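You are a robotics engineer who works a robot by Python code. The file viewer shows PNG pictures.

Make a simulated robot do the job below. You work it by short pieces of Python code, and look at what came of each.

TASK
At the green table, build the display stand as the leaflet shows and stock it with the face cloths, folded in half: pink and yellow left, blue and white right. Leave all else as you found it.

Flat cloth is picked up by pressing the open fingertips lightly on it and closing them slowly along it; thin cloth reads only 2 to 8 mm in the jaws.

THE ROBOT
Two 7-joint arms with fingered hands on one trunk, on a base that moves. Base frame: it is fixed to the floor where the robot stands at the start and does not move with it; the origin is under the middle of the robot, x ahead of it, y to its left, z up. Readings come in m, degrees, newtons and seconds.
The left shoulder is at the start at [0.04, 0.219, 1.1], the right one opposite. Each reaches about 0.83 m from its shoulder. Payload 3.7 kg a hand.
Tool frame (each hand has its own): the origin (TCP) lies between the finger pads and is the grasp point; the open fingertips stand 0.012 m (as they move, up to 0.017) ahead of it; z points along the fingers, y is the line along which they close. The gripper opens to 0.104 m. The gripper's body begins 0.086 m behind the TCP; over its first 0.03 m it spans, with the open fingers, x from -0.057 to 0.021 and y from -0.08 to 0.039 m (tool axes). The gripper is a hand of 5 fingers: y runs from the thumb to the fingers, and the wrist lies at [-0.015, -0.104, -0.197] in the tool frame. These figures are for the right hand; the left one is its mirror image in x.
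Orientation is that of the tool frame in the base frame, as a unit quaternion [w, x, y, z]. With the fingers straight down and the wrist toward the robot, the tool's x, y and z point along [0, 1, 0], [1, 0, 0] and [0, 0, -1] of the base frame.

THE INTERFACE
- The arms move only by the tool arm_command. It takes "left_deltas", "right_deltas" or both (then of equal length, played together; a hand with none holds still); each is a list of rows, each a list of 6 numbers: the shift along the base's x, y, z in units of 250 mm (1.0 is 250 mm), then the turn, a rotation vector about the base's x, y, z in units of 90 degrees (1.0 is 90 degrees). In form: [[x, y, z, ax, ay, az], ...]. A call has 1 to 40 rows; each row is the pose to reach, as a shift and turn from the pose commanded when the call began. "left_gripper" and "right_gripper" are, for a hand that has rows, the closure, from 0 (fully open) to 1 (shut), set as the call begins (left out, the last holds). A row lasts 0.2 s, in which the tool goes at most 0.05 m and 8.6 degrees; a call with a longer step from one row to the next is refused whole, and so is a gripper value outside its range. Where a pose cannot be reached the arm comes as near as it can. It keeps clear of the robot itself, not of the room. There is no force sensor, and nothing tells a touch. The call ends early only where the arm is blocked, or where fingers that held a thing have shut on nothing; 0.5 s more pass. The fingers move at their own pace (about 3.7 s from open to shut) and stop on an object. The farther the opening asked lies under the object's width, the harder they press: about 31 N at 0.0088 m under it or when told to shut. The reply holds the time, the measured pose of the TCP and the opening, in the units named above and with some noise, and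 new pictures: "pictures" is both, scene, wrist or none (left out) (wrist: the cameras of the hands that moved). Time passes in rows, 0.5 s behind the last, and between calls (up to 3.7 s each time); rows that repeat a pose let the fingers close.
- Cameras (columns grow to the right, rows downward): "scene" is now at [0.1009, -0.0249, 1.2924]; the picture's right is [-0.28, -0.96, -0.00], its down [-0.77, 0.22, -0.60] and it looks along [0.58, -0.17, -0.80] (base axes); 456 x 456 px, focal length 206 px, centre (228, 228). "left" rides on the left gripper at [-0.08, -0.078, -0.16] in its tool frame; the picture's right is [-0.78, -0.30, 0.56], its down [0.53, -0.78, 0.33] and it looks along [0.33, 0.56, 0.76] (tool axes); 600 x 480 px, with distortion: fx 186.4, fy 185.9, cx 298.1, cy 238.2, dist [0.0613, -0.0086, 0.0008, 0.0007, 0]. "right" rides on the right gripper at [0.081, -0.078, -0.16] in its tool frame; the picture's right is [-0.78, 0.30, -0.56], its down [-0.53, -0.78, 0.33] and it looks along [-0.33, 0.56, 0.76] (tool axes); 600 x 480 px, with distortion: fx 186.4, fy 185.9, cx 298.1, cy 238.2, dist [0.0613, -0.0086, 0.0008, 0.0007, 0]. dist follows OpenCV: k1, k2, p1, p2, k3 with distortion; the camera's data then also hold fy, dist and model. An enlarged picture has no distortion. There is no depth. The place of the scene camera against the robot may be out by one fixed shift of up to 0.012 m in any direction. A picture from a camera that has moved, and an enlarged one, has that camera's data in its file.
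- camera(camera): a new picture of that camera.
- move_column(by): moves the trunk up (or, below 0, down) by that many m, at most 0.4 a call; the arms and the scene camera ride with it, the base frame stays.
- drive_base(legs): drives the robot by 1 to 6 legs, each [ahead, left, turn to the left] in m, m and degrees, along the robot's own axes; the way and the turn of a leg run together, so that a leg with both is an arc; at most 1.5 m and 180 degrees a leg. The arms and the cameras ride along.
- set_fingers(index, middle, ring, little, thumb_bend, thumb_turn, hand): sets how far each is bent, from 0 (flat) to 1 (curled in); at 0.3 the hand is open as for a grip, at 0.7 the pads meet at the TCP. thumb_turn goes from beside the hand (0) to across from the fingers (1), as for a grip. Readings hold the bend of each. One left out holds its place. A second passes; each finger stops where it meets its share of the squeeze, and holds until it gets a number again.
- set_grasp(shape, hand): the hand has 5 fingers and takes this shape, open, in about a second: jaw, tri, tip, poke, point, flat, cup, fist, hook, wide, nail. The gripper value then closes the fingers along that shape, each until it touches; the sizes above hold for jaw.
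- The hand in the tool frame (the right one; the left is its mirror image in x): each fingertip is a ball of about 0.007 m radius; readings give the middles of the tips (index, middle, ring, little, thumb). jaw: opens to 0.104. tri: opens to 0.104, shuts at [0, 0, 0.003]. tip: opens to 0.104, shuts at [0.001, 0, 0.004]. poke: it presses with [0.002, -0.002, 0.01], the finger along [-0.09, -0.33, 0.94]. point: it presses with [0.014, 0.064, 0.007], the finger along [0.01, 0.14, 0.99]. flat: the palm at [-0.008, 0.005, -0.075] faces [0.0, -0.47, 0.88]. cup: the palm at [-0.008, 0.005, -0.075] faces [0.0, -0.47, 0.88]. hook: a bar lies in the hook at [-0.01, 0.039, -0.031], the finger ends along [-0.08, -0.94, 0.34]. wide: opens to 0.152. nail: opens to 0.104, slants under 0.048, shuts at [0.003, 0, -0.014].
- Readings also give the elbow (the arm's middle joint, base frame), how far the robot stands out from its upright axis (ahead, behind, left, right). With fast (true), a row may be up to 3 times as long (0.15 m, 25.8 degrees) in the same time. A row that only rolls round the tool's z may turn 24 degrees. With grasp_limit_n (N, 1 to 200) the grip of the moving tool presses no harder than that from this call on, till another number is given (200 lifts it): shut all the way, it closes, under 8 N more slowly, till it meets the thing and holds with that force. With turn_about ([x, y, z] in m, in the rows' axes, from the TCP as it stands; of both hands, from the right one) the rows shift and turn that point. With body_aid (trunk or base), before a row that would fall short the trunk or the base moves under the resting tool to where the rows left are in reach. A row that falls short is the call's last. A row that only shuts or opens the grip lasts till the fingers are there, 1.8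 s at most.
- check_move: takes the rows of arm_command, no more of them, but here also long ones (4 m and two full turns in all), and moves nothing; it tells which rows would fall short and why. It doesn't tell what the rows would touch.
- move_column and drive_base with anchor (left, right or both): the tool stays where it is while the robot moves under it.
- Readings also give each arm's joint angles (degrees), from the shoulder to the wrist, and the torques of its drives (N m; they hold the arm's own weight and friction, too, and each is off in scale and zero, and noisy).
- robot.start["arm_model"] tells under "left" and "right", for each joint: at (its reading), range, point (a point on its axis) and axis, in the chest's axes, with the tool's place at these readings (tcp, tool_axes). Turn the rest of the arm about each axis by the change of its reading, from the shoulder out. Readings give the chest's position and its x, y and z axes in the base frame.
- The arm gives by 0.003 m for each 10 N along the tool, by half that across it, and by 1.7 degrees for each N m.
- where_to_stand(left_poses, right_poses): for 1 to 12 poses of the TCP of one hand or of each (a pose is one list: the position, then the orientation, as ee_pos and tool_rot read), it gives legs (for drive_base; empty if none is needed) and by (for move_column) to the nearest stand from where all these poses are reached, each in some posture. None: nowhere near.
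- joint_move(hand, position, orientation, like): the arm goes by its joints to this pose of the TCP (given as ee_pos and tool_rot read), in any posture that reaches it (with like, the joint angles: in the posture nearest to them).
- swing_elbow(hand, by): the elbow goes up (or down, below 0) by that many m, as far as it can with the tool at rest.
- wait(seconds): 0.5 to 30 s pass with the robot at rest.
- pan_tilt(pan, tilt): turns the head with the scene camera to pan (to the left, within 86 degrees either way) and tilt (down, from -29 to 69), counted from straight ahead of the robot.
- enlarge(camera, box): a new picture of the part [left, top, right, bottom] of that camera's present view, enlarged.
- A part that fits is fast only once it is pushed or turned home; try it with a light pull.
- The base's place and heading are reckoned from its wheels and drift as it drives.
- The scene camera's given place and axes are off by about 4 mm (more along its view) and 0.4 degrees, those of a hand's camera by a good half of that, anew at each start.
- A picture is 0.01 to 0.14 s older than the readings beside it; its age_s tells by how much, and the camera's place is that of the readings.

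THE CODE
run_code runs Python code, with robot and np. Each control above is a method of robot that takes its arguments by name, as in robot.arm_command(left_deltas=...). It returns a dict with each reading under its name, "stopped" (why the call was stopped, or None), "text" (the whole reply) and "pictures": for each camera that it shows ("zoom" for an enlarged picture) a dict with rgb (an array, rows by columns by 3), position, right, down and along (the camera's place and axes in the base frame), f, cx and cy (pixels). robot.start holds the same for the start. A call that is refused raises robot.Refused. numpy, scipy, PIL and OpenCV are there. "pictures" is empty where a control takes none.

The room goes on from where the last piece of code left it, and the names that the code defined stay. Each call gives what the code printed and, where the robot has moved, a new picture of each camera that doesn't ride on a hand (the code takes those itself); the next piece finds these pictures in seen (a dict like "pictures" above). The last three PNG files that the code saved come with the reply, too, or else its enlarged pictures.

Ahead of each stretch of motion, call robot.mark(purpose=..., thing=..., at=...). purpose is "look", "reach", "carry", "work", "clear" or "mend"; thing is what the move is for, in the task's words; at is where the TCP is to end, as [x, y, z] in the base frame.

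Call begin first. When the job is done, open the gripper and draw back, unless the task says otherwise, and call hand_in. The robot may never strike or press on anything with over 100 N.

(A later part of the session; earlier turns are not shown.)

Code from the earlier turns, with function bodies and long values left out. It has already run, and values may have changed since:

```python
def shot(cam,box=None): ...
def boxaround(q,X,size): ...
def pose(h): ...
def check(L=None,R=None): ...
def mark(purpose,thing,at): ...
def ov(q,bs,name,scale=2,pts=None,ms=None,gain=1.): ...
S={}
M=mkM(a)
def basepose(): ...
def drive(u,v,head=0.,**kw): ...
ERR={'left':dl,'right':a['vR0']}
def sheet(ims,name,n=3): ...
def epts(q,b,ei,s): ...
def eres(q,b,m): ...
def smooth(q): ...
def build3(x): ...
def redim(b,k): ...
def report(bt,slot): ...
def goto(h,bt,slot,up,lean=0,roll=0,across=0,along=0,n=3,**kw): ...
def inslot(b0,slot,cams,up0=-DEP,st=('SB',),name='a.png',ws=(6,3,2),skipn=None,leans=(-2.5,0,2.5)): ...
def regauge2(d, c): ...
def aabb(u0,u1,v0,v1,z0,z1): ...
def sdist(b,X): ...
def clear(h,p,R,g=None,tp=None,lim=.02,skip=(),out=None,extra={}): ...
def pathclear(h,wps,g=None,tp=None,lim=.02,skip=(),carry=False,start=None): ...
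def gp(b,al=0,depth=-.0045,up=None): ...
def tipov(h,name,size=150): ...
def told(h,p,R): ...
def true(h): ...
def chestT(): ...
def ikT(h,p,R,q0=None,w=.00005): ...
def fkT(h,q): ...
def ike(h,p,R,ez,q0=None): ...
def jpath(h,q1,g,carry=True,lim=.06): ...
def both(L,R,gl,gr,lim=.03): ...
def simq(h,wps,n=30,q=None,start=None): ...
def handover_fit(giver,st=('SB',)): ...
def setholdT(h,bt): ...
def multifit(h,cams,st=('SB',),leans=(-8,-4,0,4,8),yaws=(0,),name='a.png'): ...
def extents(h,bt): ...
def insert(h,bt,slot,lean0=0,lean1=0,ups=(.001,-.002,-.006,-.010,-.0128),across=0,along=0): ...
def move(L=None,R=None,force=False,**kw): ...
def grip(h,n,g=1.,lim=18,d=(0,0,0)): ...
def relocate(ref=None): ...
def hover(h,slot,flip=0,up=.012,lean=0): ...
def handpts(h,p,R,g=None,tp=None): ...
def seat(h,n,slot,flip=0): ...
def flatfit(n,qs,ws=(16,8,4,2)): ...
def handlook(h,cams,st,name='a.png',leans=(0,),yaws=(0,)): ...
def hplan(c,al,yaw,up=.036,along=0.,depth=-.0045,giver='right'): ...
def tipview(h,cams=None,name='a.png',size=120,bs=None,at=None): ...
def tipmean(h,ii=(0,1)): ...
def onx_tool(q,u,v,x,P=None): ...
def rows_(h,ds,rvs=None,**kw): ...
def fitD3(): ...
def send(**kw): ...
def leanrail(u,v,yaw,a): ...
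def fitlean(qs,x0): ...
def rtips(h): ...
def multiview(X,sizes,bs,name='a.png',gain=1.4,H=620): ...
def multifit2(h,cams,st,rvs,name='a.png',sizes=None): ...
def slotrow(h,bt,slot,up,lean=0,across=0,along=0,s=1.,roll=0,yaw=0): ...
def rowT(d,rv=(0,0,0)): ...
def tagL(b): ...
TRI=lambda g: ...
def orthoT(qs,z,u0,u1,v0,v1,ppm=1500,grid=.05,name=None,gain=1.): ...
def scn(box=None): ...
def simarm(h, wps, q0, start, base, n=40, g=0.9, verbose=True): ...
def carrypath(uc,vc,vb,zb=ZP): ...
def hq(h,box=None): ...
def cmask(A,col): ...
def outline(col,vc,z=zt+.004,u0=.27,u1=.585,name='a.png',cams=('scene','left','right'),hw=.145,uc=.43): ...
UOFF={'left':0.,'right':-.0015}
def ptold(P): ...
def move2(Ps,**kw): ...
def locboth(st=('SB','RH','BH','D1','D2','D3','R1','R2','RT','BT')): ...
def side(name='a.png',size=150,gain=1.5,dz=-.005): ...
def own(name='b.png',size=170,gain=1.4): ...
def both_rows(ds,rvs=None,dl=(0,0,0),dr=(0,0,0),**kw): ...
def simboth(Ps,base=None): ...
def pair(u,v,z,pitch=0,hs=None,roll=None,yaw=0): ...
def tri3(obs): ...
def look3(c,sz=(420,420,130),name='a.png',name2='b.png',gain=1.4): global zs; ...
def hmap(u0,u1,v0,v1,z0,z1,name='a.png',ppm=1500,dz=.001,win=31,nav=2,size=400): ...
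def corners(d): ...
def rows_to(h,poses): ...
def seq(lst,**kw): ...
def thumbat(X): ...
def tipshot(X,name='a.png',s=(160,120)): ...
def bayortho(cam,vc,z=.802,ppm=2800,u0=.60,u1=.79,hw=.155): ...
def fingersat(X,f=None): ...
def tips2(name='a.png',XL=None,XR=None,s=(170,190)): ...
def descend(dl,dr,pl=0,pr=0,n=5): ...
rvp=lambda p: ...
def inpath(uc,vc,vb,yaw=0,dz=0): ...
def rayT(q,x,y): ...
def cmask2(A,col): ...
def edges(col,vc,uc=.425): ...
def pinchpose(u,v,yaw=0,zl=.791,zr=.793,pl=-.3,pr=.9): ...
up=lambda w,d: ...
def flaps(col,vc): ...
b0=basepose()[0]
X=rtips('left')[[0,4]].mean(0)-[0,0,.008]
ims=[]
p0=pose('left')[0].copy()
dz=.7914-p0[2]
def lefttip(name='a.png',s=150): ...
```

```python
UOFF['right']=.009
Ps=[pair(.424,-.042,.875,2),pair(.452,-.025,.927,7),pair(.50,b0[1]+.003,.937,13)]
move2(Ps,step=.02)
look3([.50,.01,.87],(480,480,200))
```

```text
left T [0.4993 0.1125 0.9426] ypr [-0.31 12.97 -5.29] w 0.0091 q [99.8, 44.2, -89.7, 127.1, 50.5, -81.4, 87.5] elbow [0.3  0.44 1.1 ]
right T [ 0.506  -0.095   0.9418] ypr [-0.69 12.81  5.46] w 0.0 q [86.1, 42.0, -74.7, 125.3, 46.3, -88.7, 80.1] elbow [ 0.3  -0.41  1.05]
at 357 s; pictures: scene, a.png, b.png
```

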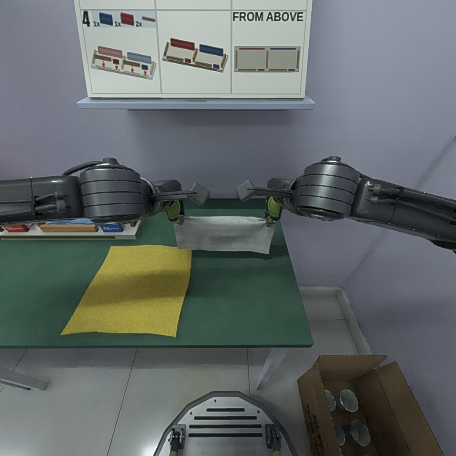

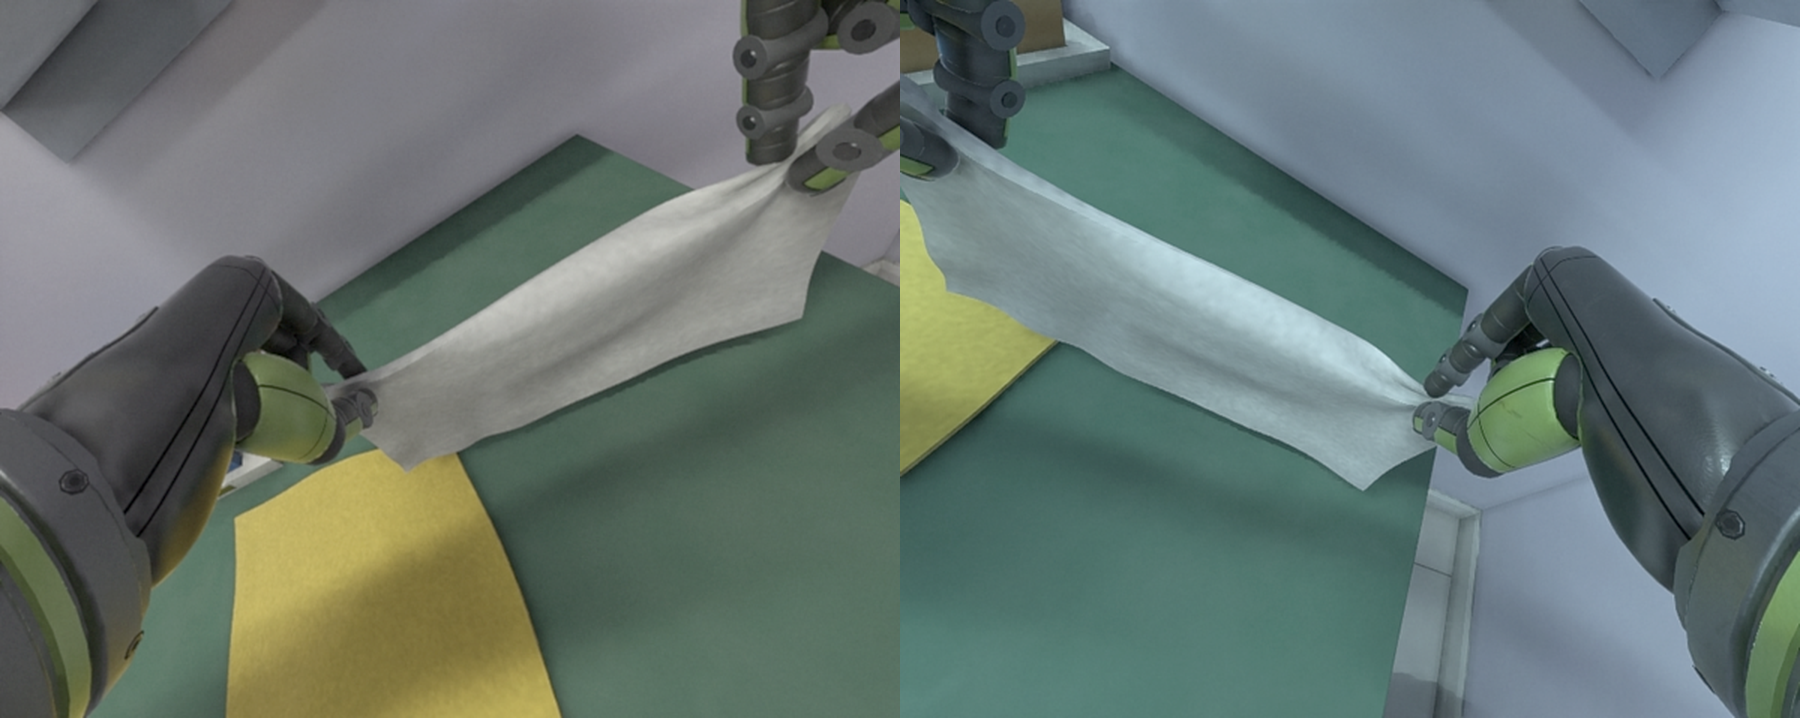

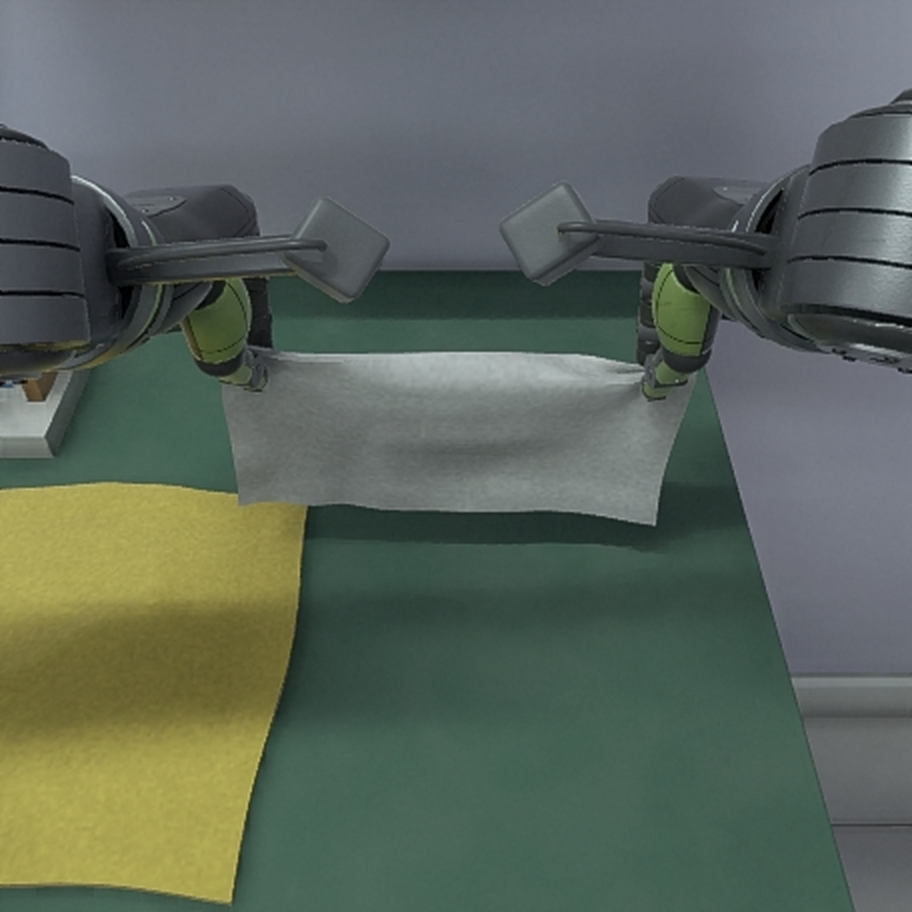

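```python
mark('carry','white face cloth',[.50,.45,.937])
r=drive(.018,.45); print(r['stopped']); relocate()
locboth(('SB','RH','D1','D3','R1','RT'))
c=(true('left')[0]+true('right')[0])/2; print(c)
look3([.52,c[1],.87],(480,480,190))
```

```text
base (array([0.019 , 0.4464]), np.float64(0.16577236615045265))
None
edge fit: n 438 median px 0.19 inl 0.97
scene true-told mm [-2.  -1.2 -0.6] deg [-0.14  0.    0.65] sig [0.53 2.16 1.12]
drift [-3.3  6.7  0.   0.   0.   4.9] base (array([0.0157, 0.4525]), np.float64(0.44922893111707296))
edge fit: n 526 median px 0.24 inl 0.92
left true-told mm [-0.3 -0.3 -4. ] deg [ 0.25 -0.13  0.57] sig [0.29 0.45 0.33]
edge fit: n 1108 median px 0.24 inl 0.88
right true-told mm [ 3.1 -0.5 -2.9] deg [-0.53 -0.26  0.5 ] sig [0.18 0.22 0.15]
[0.4962 0.4595 0.9391]
at 362 s; pictures: scene, a.png, b.png
```

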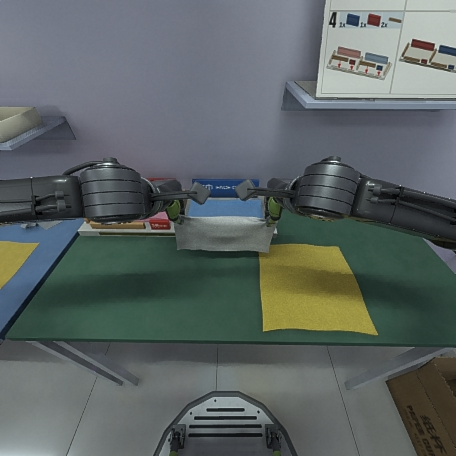

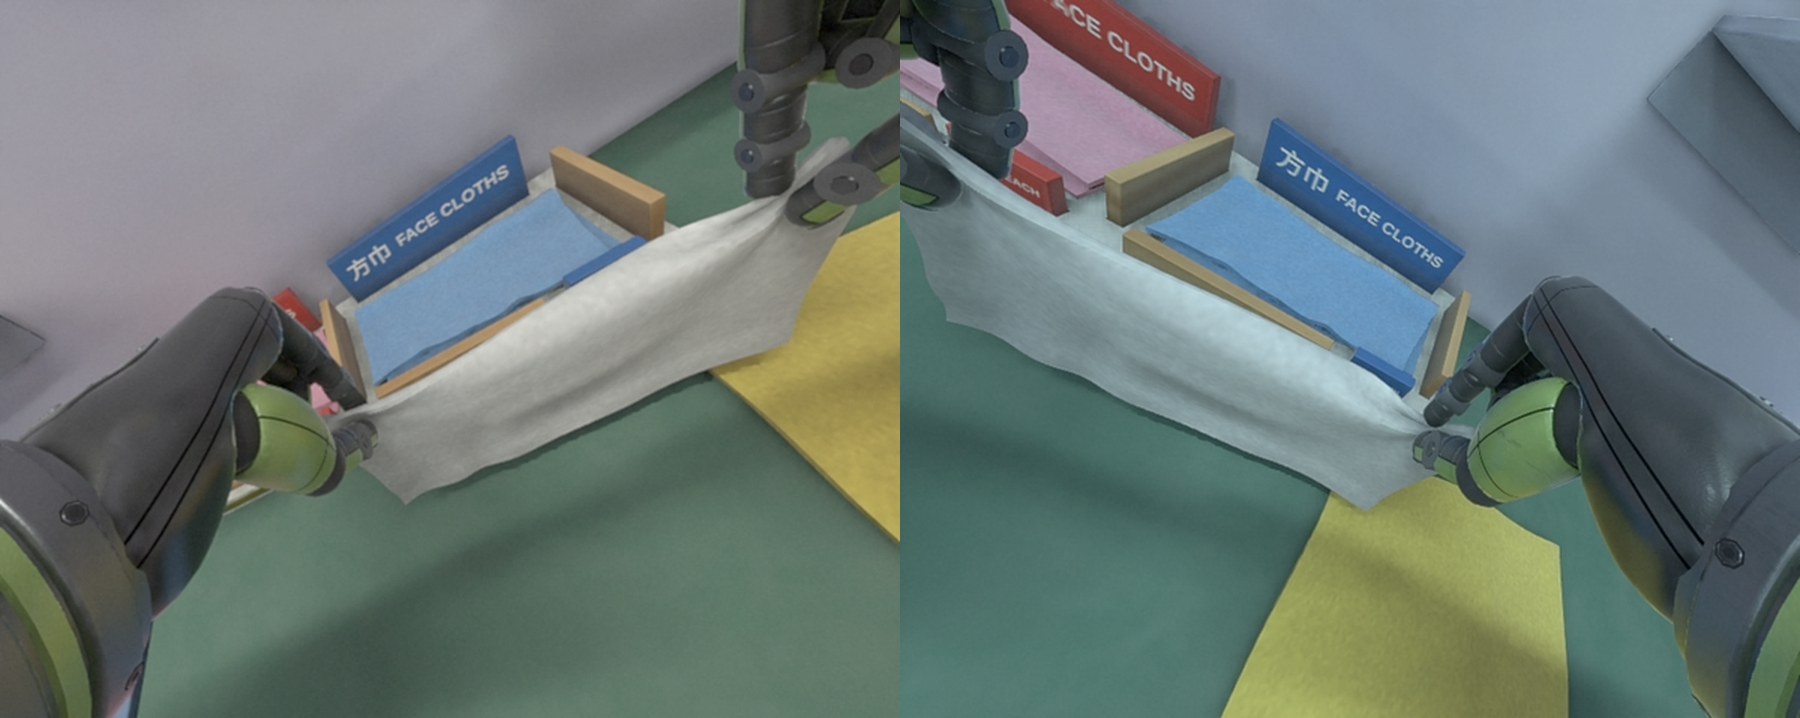

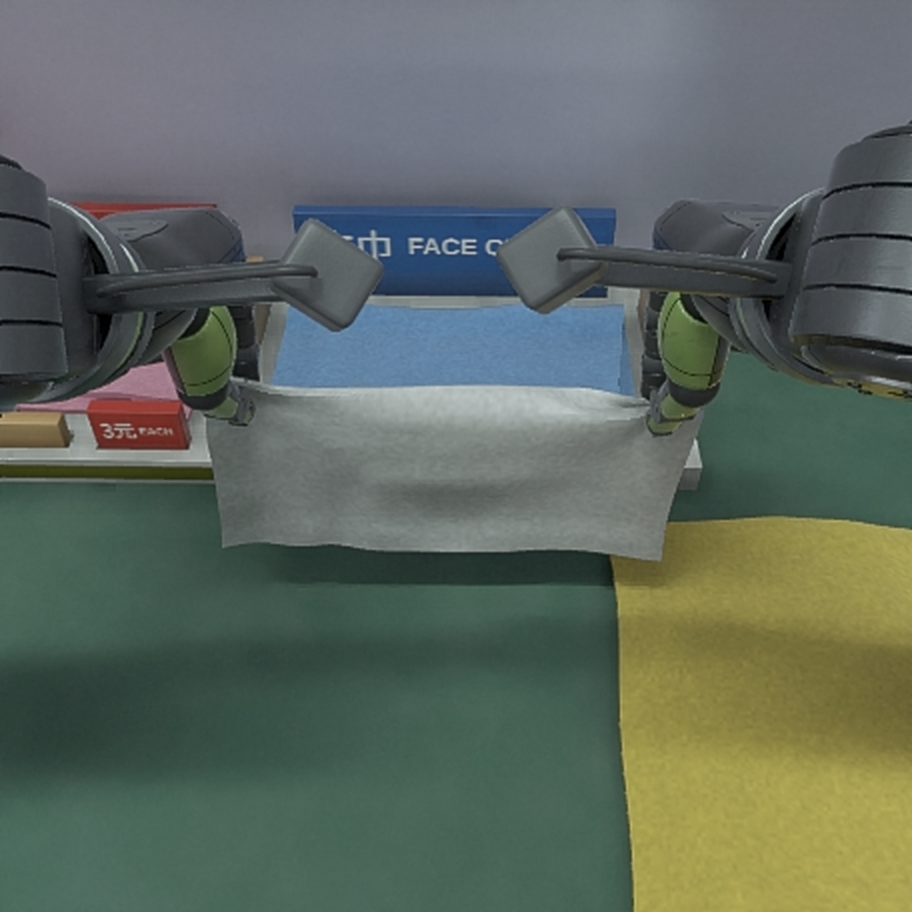

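```python
cs=corners(dict(nearL=dict(scene=(224,547),left=(406,504),right=(48,320)),nearR=dict(scene=(661,561),left=(793,342),right=(467,511))))
print(true('left')[0],true('right')[0])
ov(scn(),list(M.values()),'a.png',2)
```

```text
nearL [0.4886 0.5923 0.8247] [0.4, 0.7, 0.5]
nearR [0.4876 0.3414 0.8193] [0.4, 0.7, 0.9]
[0.4897 0.5632 0.9394] [0.5027 0.3559 0.9389]
at 362 s; pictures: a.png
```

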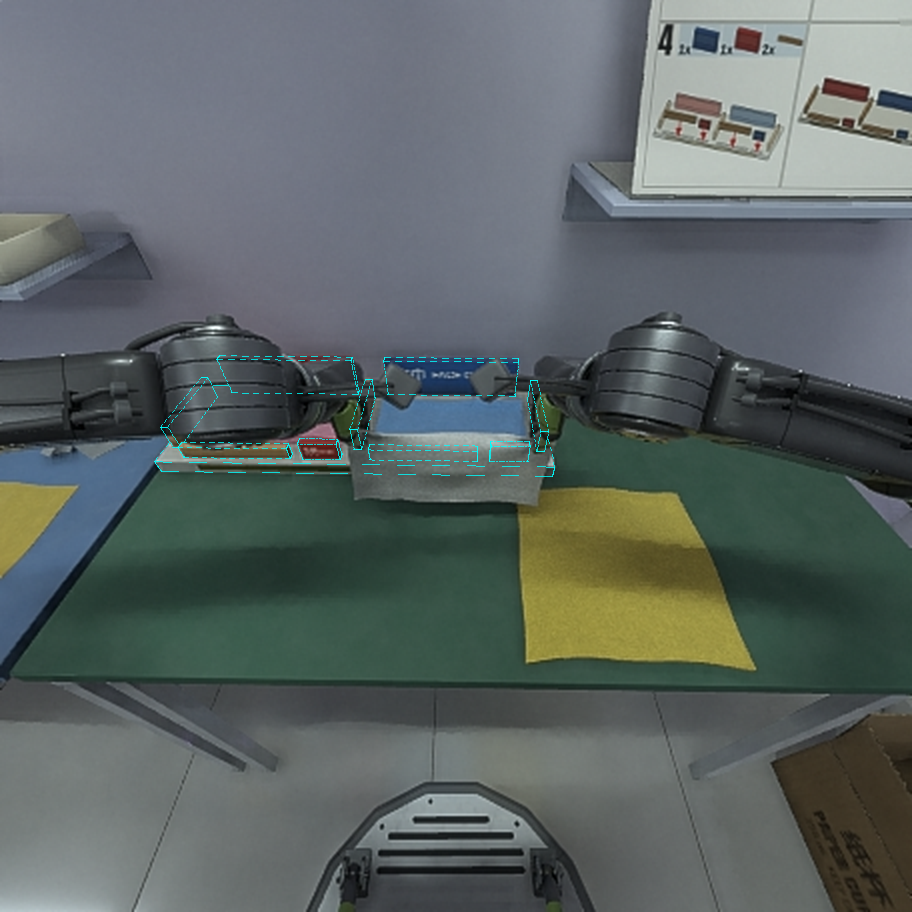

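```python
vb=.463
ERR['left'][:3]=[.002,.0005,-.0042]; ERR['right'][:3]=[.0045,-.001,-.0042]
Ps=[pair(.545,vb-.001,.93,15),pair(.585,vb,.912,17),pair(.622,vb,.893,19),pair(.66,vb,.877,20),pair(.70,vb,.86,22)]
mark('carry','white face cloth',[.70,vb,.86])
move2(Ps,step=.016,astep=3)
look3([.67,.467,.82],(480,480,100))
```

```text
left T [0.6981 0.5689 0.8636] ypr [-0.59 21.85 -5.13] w 0.009 q [86.7, 30.2, -94.4, 82.5, 33.2, -49.9, 76.3] elbow [0.33 0.82 1.04]
right T [0.7041 0.3611 0.8641] ypr [-0.81 21.58  5.64] w 0.0 q [77.7, 27.9, -80.0, 81.0, 28.7, -56.5, 69.2] elbow [0.34 0.11 1.  ]
at 366 s; pictures: scene, a.png, b.png
```

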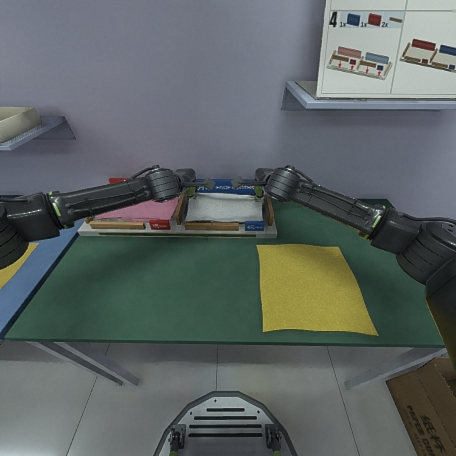

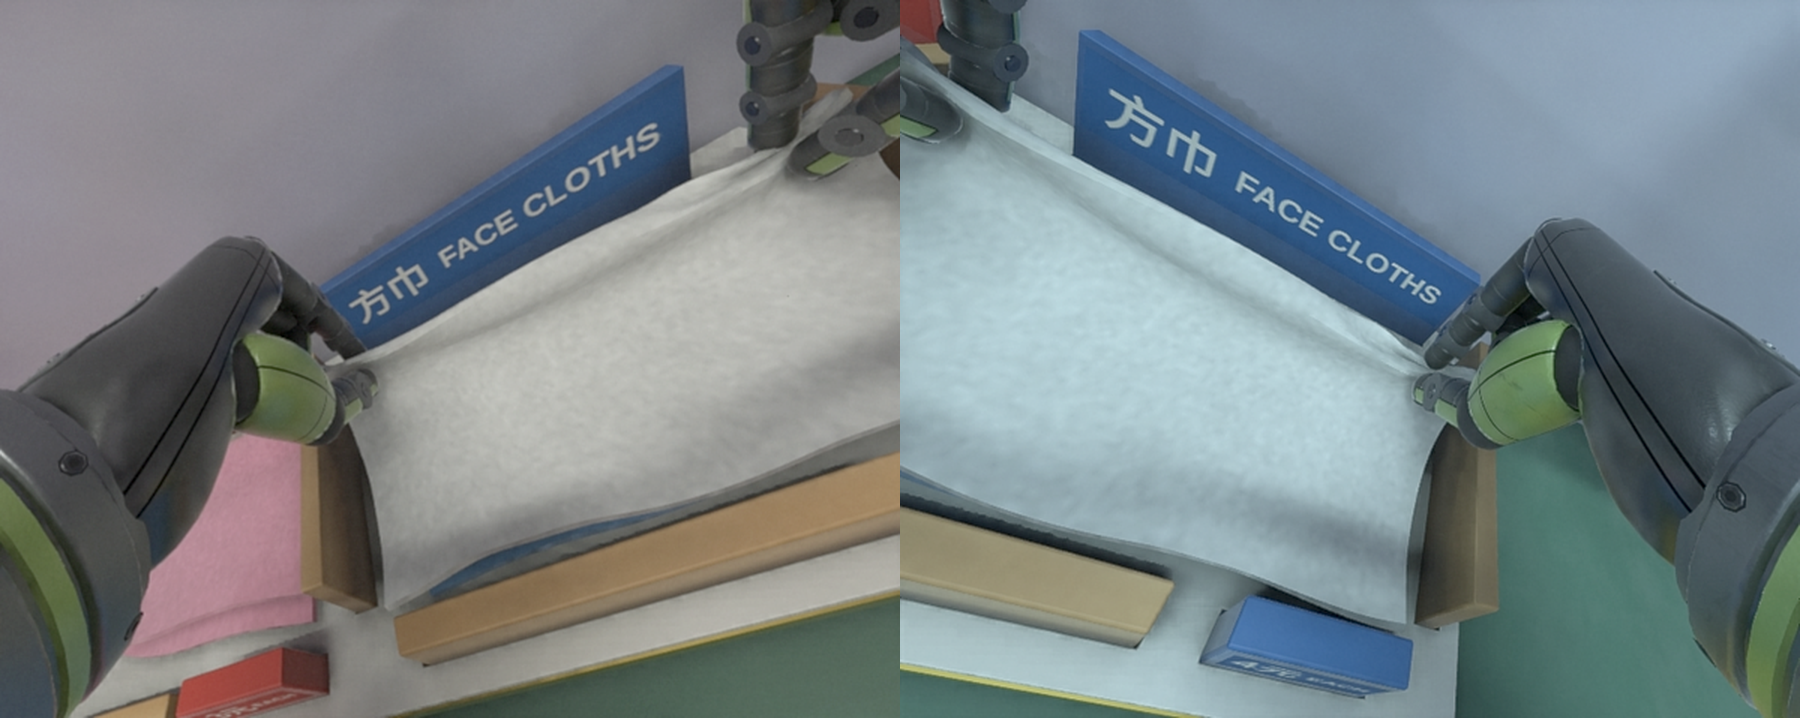

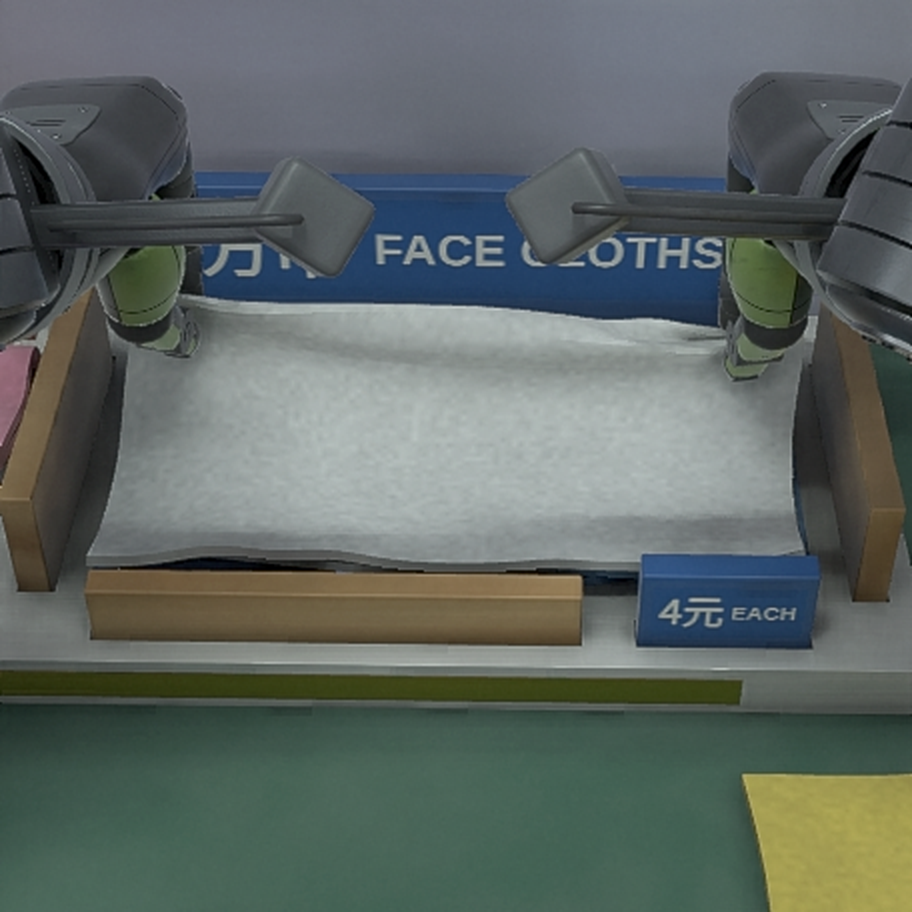

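```python
Ps=[pair(.72,vb,.85,23),pair(.735,vb,.835,23)]
mark('carry','white face cloth',[.735,vb,.835])
move2(Ps,step=.009,astep=3)
look3([.685,.467,.82],(480,480,95))
q=scn(); z1=scn(boxaround(q,[[.64,.535,.81]],50)); z2=scn(boxaround(q,[[.64,.40,.81]],50))
sheet([ov(z1,[],None,2,gain=1.6),ov(z2,[],None,2,gain=1.6)],'c.png',2)
```

```text
left T [0.7331 0.5673 0.8396] ypr [-0.42 22.91 -5.52] w 0.009 q [83.5, 25.2, -94.0, 70.8, 31.9, -43.1, 74.3] elbow [0.34 0.79 1.02]
right T [0.7398 0.3582 0.8395] ypr [-0.87 22.81  5.36] w 0.0 q [75.8, 23.2, -80.1, 69.1, 26.8, -48.8, 66.9] elbow [0.34 0.13 0.99]
at 367 s; pictures: scene, a.png, b.png, c.png
```

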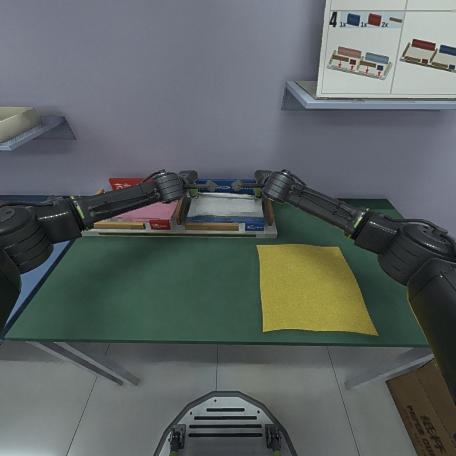

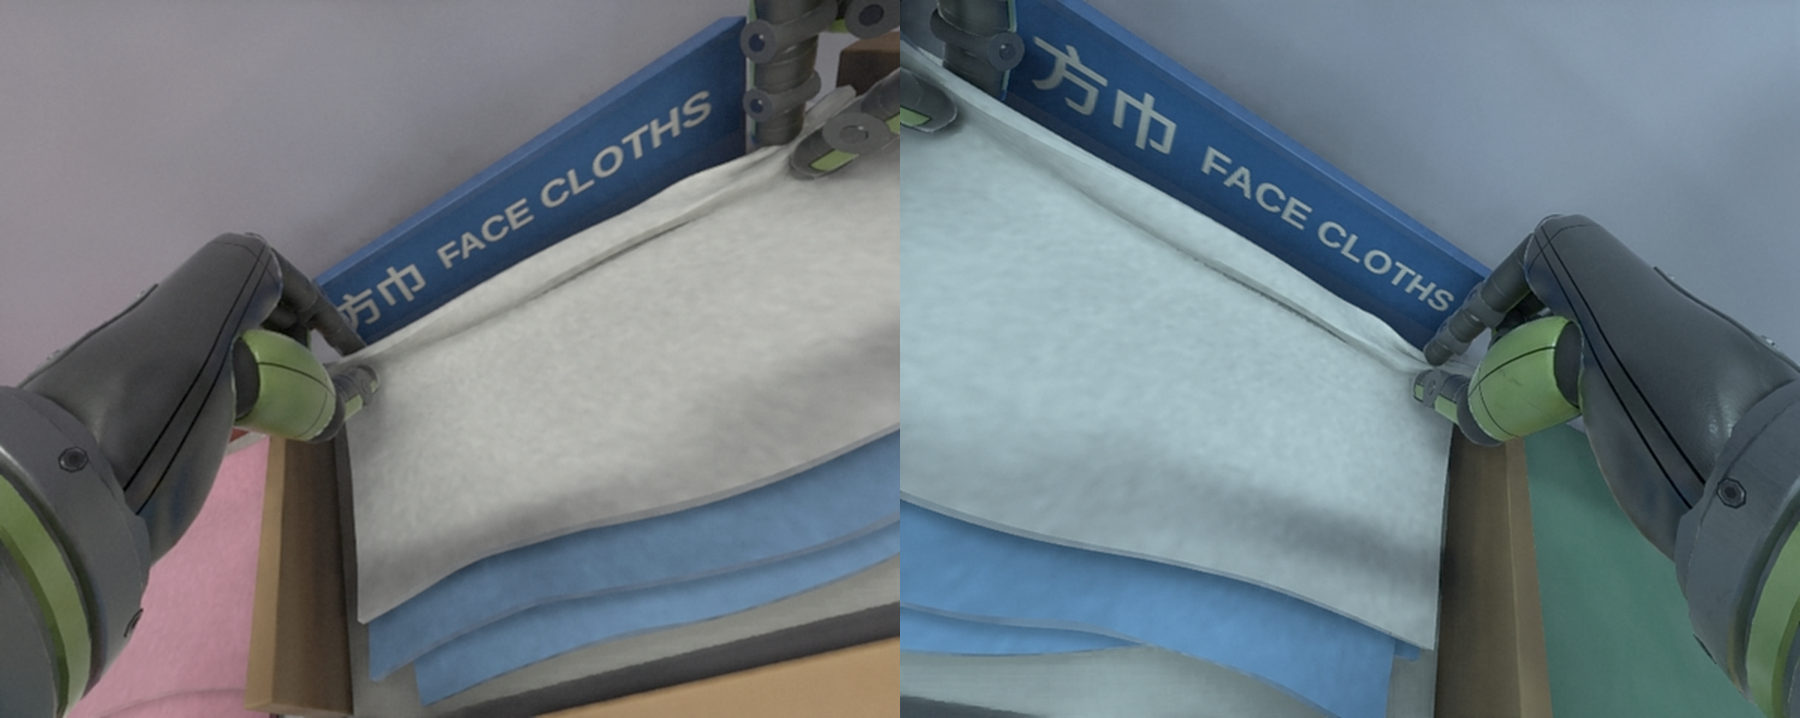

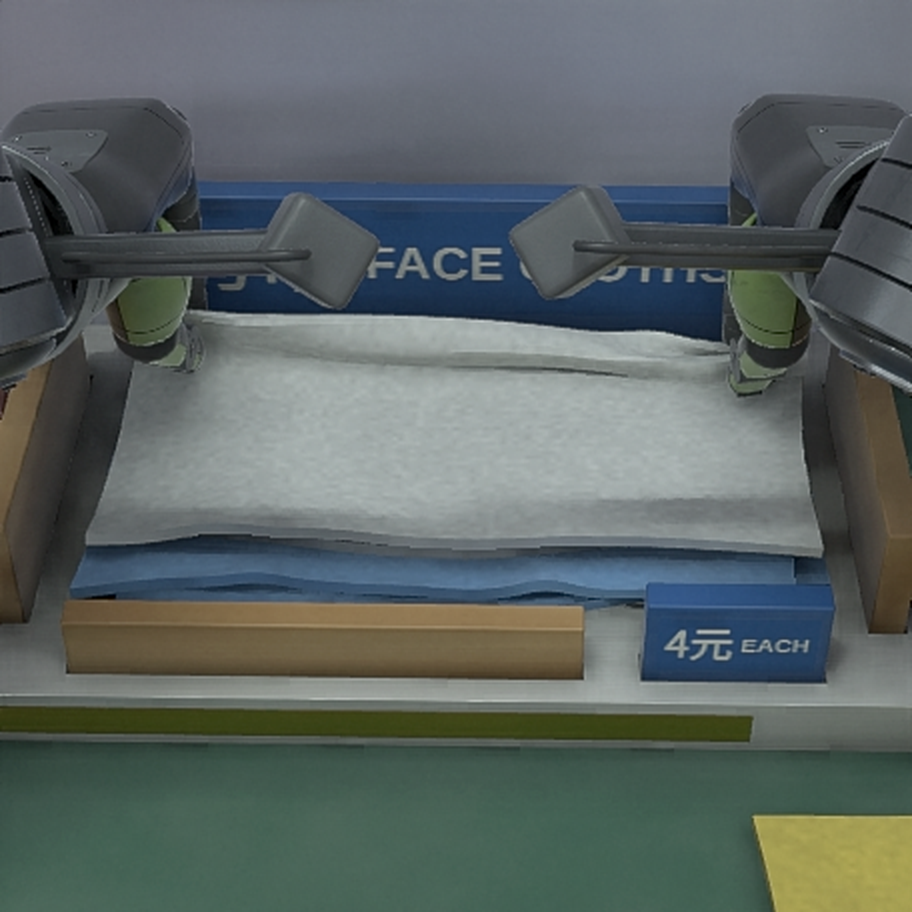

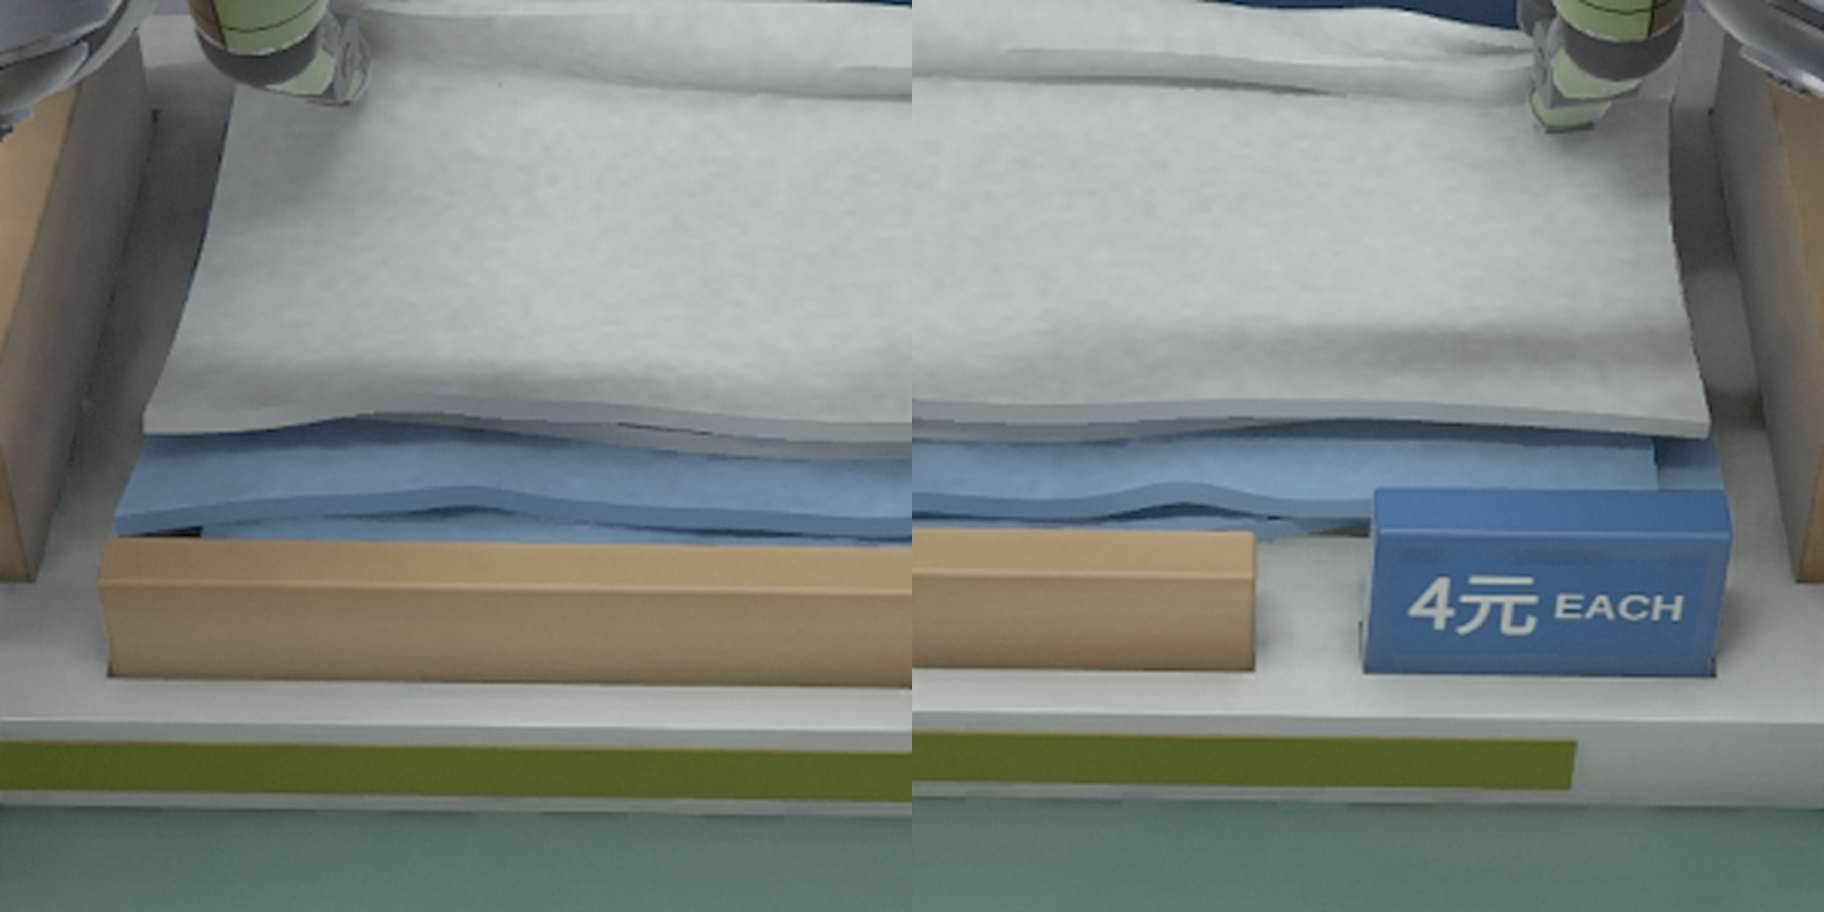

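```python
def pp(u,v,z,p,dl=0,dr=0):
    P=pair(u,v,z,p); P['left']=(P['left'][0]+[dl,0,0],P['left'][1]); P['right']=(P['right'][0]+[dr,0,0],P['right'][1]); return P
mark('clear','white face cloth',[.735,vb,.86])
seq([pp(.735,vb,.834,21,.001,-.001),pp(.735,vb,.833,19,.003,-.002),pp(.735,vb,.833,17,.004,-.003),pp(.735,vb,.835,16,.004,-.003),pp(.735,vb,.84,16,.004,-.003),pp(.735,vb,.848,16,.004,-.003),pp(.734,vb,.858,16,.004,-.003),pp(.732,vb,.868,17,.003,-.003)],left_gripper=.79,right_gripper=.79)
look3([.685,.467,.82],(480,480,95))
```

```text
left T [0.7328 0.5683 0.8729] ypr [-0.49 16.97 -5.3 ] w 0.0224 q [88.7, 23.6, -93.9, 67.1, 47.8, -46.3, 62.8] elbow [0.35 0.79 1.05]
right T [0.7335 0.3596 0.8723] ypr [-0.43 16.85  5.54] w 0.0211 q [81.1, 22.8, -80.1, 67.6, 40.0, -53.2, 58.8] elbow [0.35 0.14 1.02]
at 369 s; pictures: scene, a.png, b.png
```

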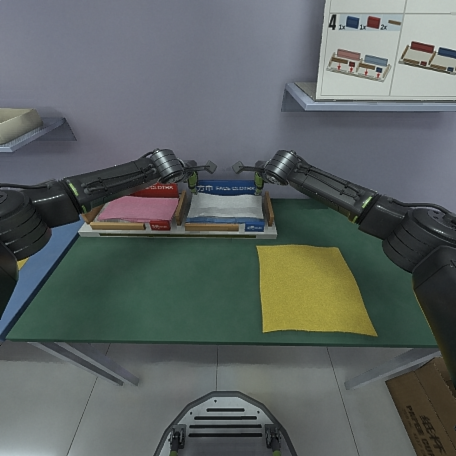

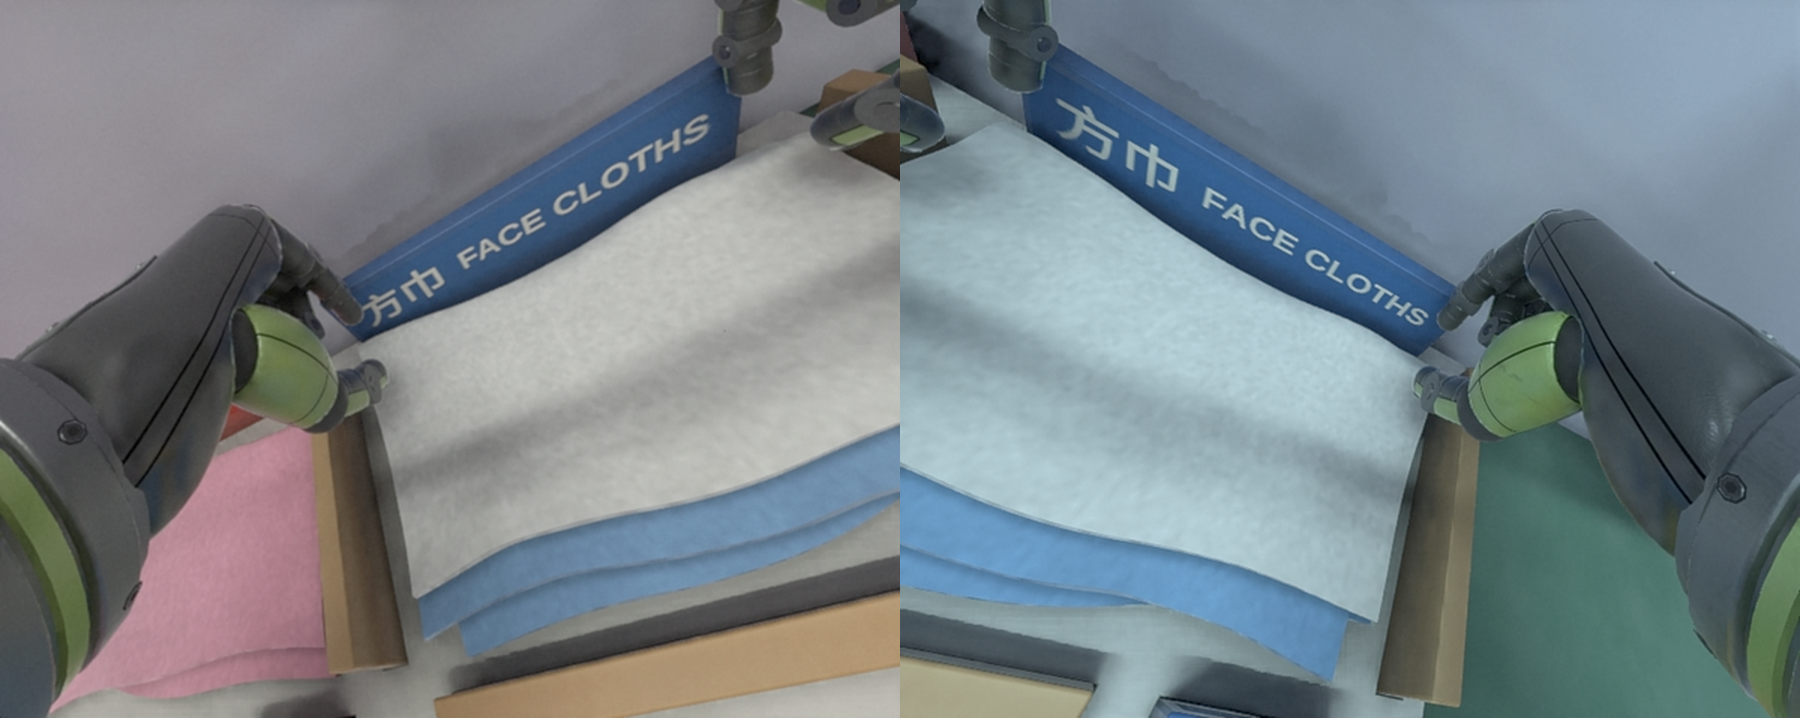

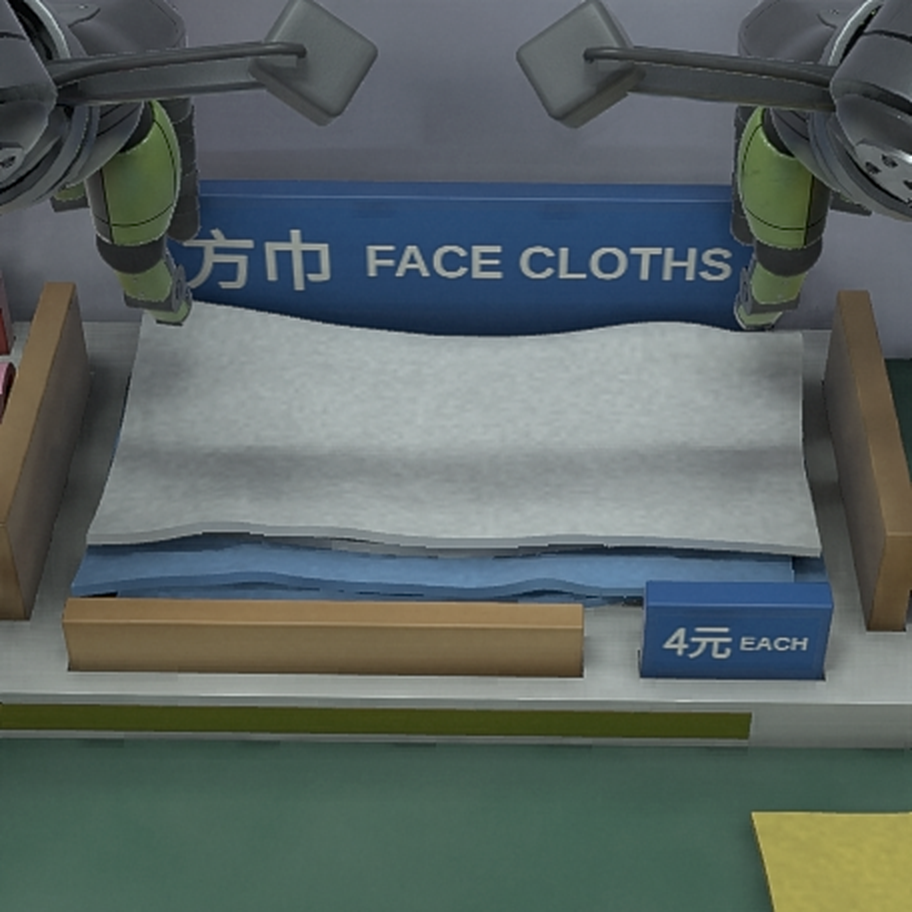

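```python
UOFF['right']=-.0015
outline('yellow',.24,cams=('scene',))
b0=basepose()[0]; print(b0); off=-.025
Ps=[pair(.70,vb,.89,17),pair(.62,vb-.005,.895,14),pair(.51,b0[1]+off*.7,.878,5),pair(.43,b0[1]+off,.835,0)]
L,R=simboth(Ps); check(L,R)
```

```text
scene u edges L..R [(0.301, 0.5563), (0.303, 0.5583), (0.3003, 0.5617), (0.3003, 0.557), (0.2943, 0.5523)] v edges [(0.1117, 0.3697), (0.1057, 0.367), (0.1077, 0.363)]
[0.0156 0.4528]
left end q [ 90.  38. -96. 130.  49. -83.  96.] margins [ 76.  46.  51.  14. 113.  32.  76.] elbow [0.31 0.86 1.06] minz 1.05 {'BH': (21.8, 'f1', 0.0)}
right end q [ 76.  52. -81. 135.  46. -85.  85.] margins [ 88.  46.  66.   9. 115.  30.  87.] elbow [0.26 0.   1.01] minz 1.01 {'BH': (20.9, 'f1', 0.0)}
{'hands': (23.7, 'cam/cam', 0.49)}
every row is in reach
left fingertips at the last pose, as now bent (base frame): [[0.571, 0.38, 0.834], [0.554, 0.399, 0.886], [0.556, 0.416, 0.891], [0.559, 0.428, 0.897], [0.536, 0.391, 0.836]]
right fingertips at the last pose, as now bent (base frame): [[0.506, 0.183, 0.835], [0.481, 0.176, 0.885], [0.473, 0.161, 0.892], [0.469, 0.15, 0.897], [0.471, 0.194, 0.836]]
at 369 s; pictures: scene, a.png
```

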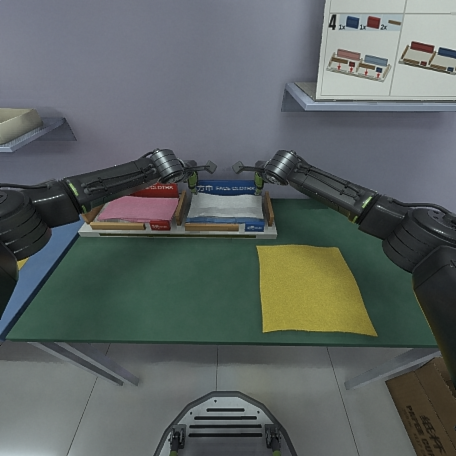

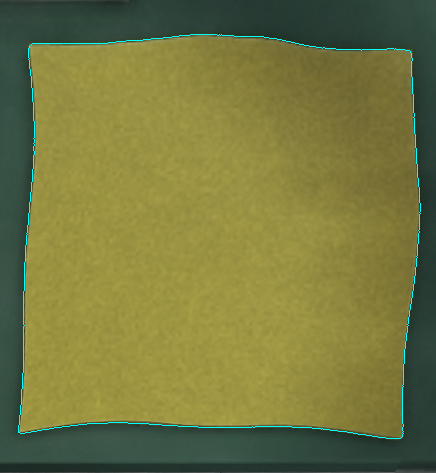

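```python
mark('clear','white face cloth',[.43,b0[1]+off,.835])
move2(Ps,gl=.5,gr=.5,step=.028)
locboth(('SB','RH','BH','D1','D3','R1','R2','RT','BT'))
ims=[]
for cam,v in(('right',.575),('left',.36),('left',.575),('right',.36)):
    q=shot(cam); ims.append(ov(hq(cam,boxaround(q,[[.66,v,.812]],80)),[],None,1.5,gain=1.6))
sheet(ims[:2],'a.png',2); sheet(ims[2:],'b.png',2)
q=scn(); ov(scn(boxaround(q,[[.69,.62,.81]],190)),[],'c.png',2.5)
```

```text
left T [0.4273 0.5312 0.8387] ypr [-0.52 -0.35 -5.14] w 0.051 q [91.5, 37.8, -96.9, 129.7, 49.8, -82.3, 97.1] elbow [0.31 0.86 1.06]
right T [0.4232 0.3234 0.8389] ypr [-0.42 -0.35  5.94] w 0.0512 q [76.3, 51.8, -80.5, 135.0, 47.1, -85.3, 85.1] elbow [0.26 0.   1.01]
edge fit: n 2458 median px 0.52 inl 0.8
left true-told mm [-0.2 -1.6 -6.1] deg [ 0.24 -0.09  0.58] sig [0.06 0.12 0.11]
edge fit: n 1850 median px 0.41 inl 0.77
right true-told mm [ 3.5 -2.9 -4.2] deg [-0.32 -0.18  0.73] sig [0.12 0.15 0.16]
at 372 s; pictures: scene, a.png, b.png, c.png
```

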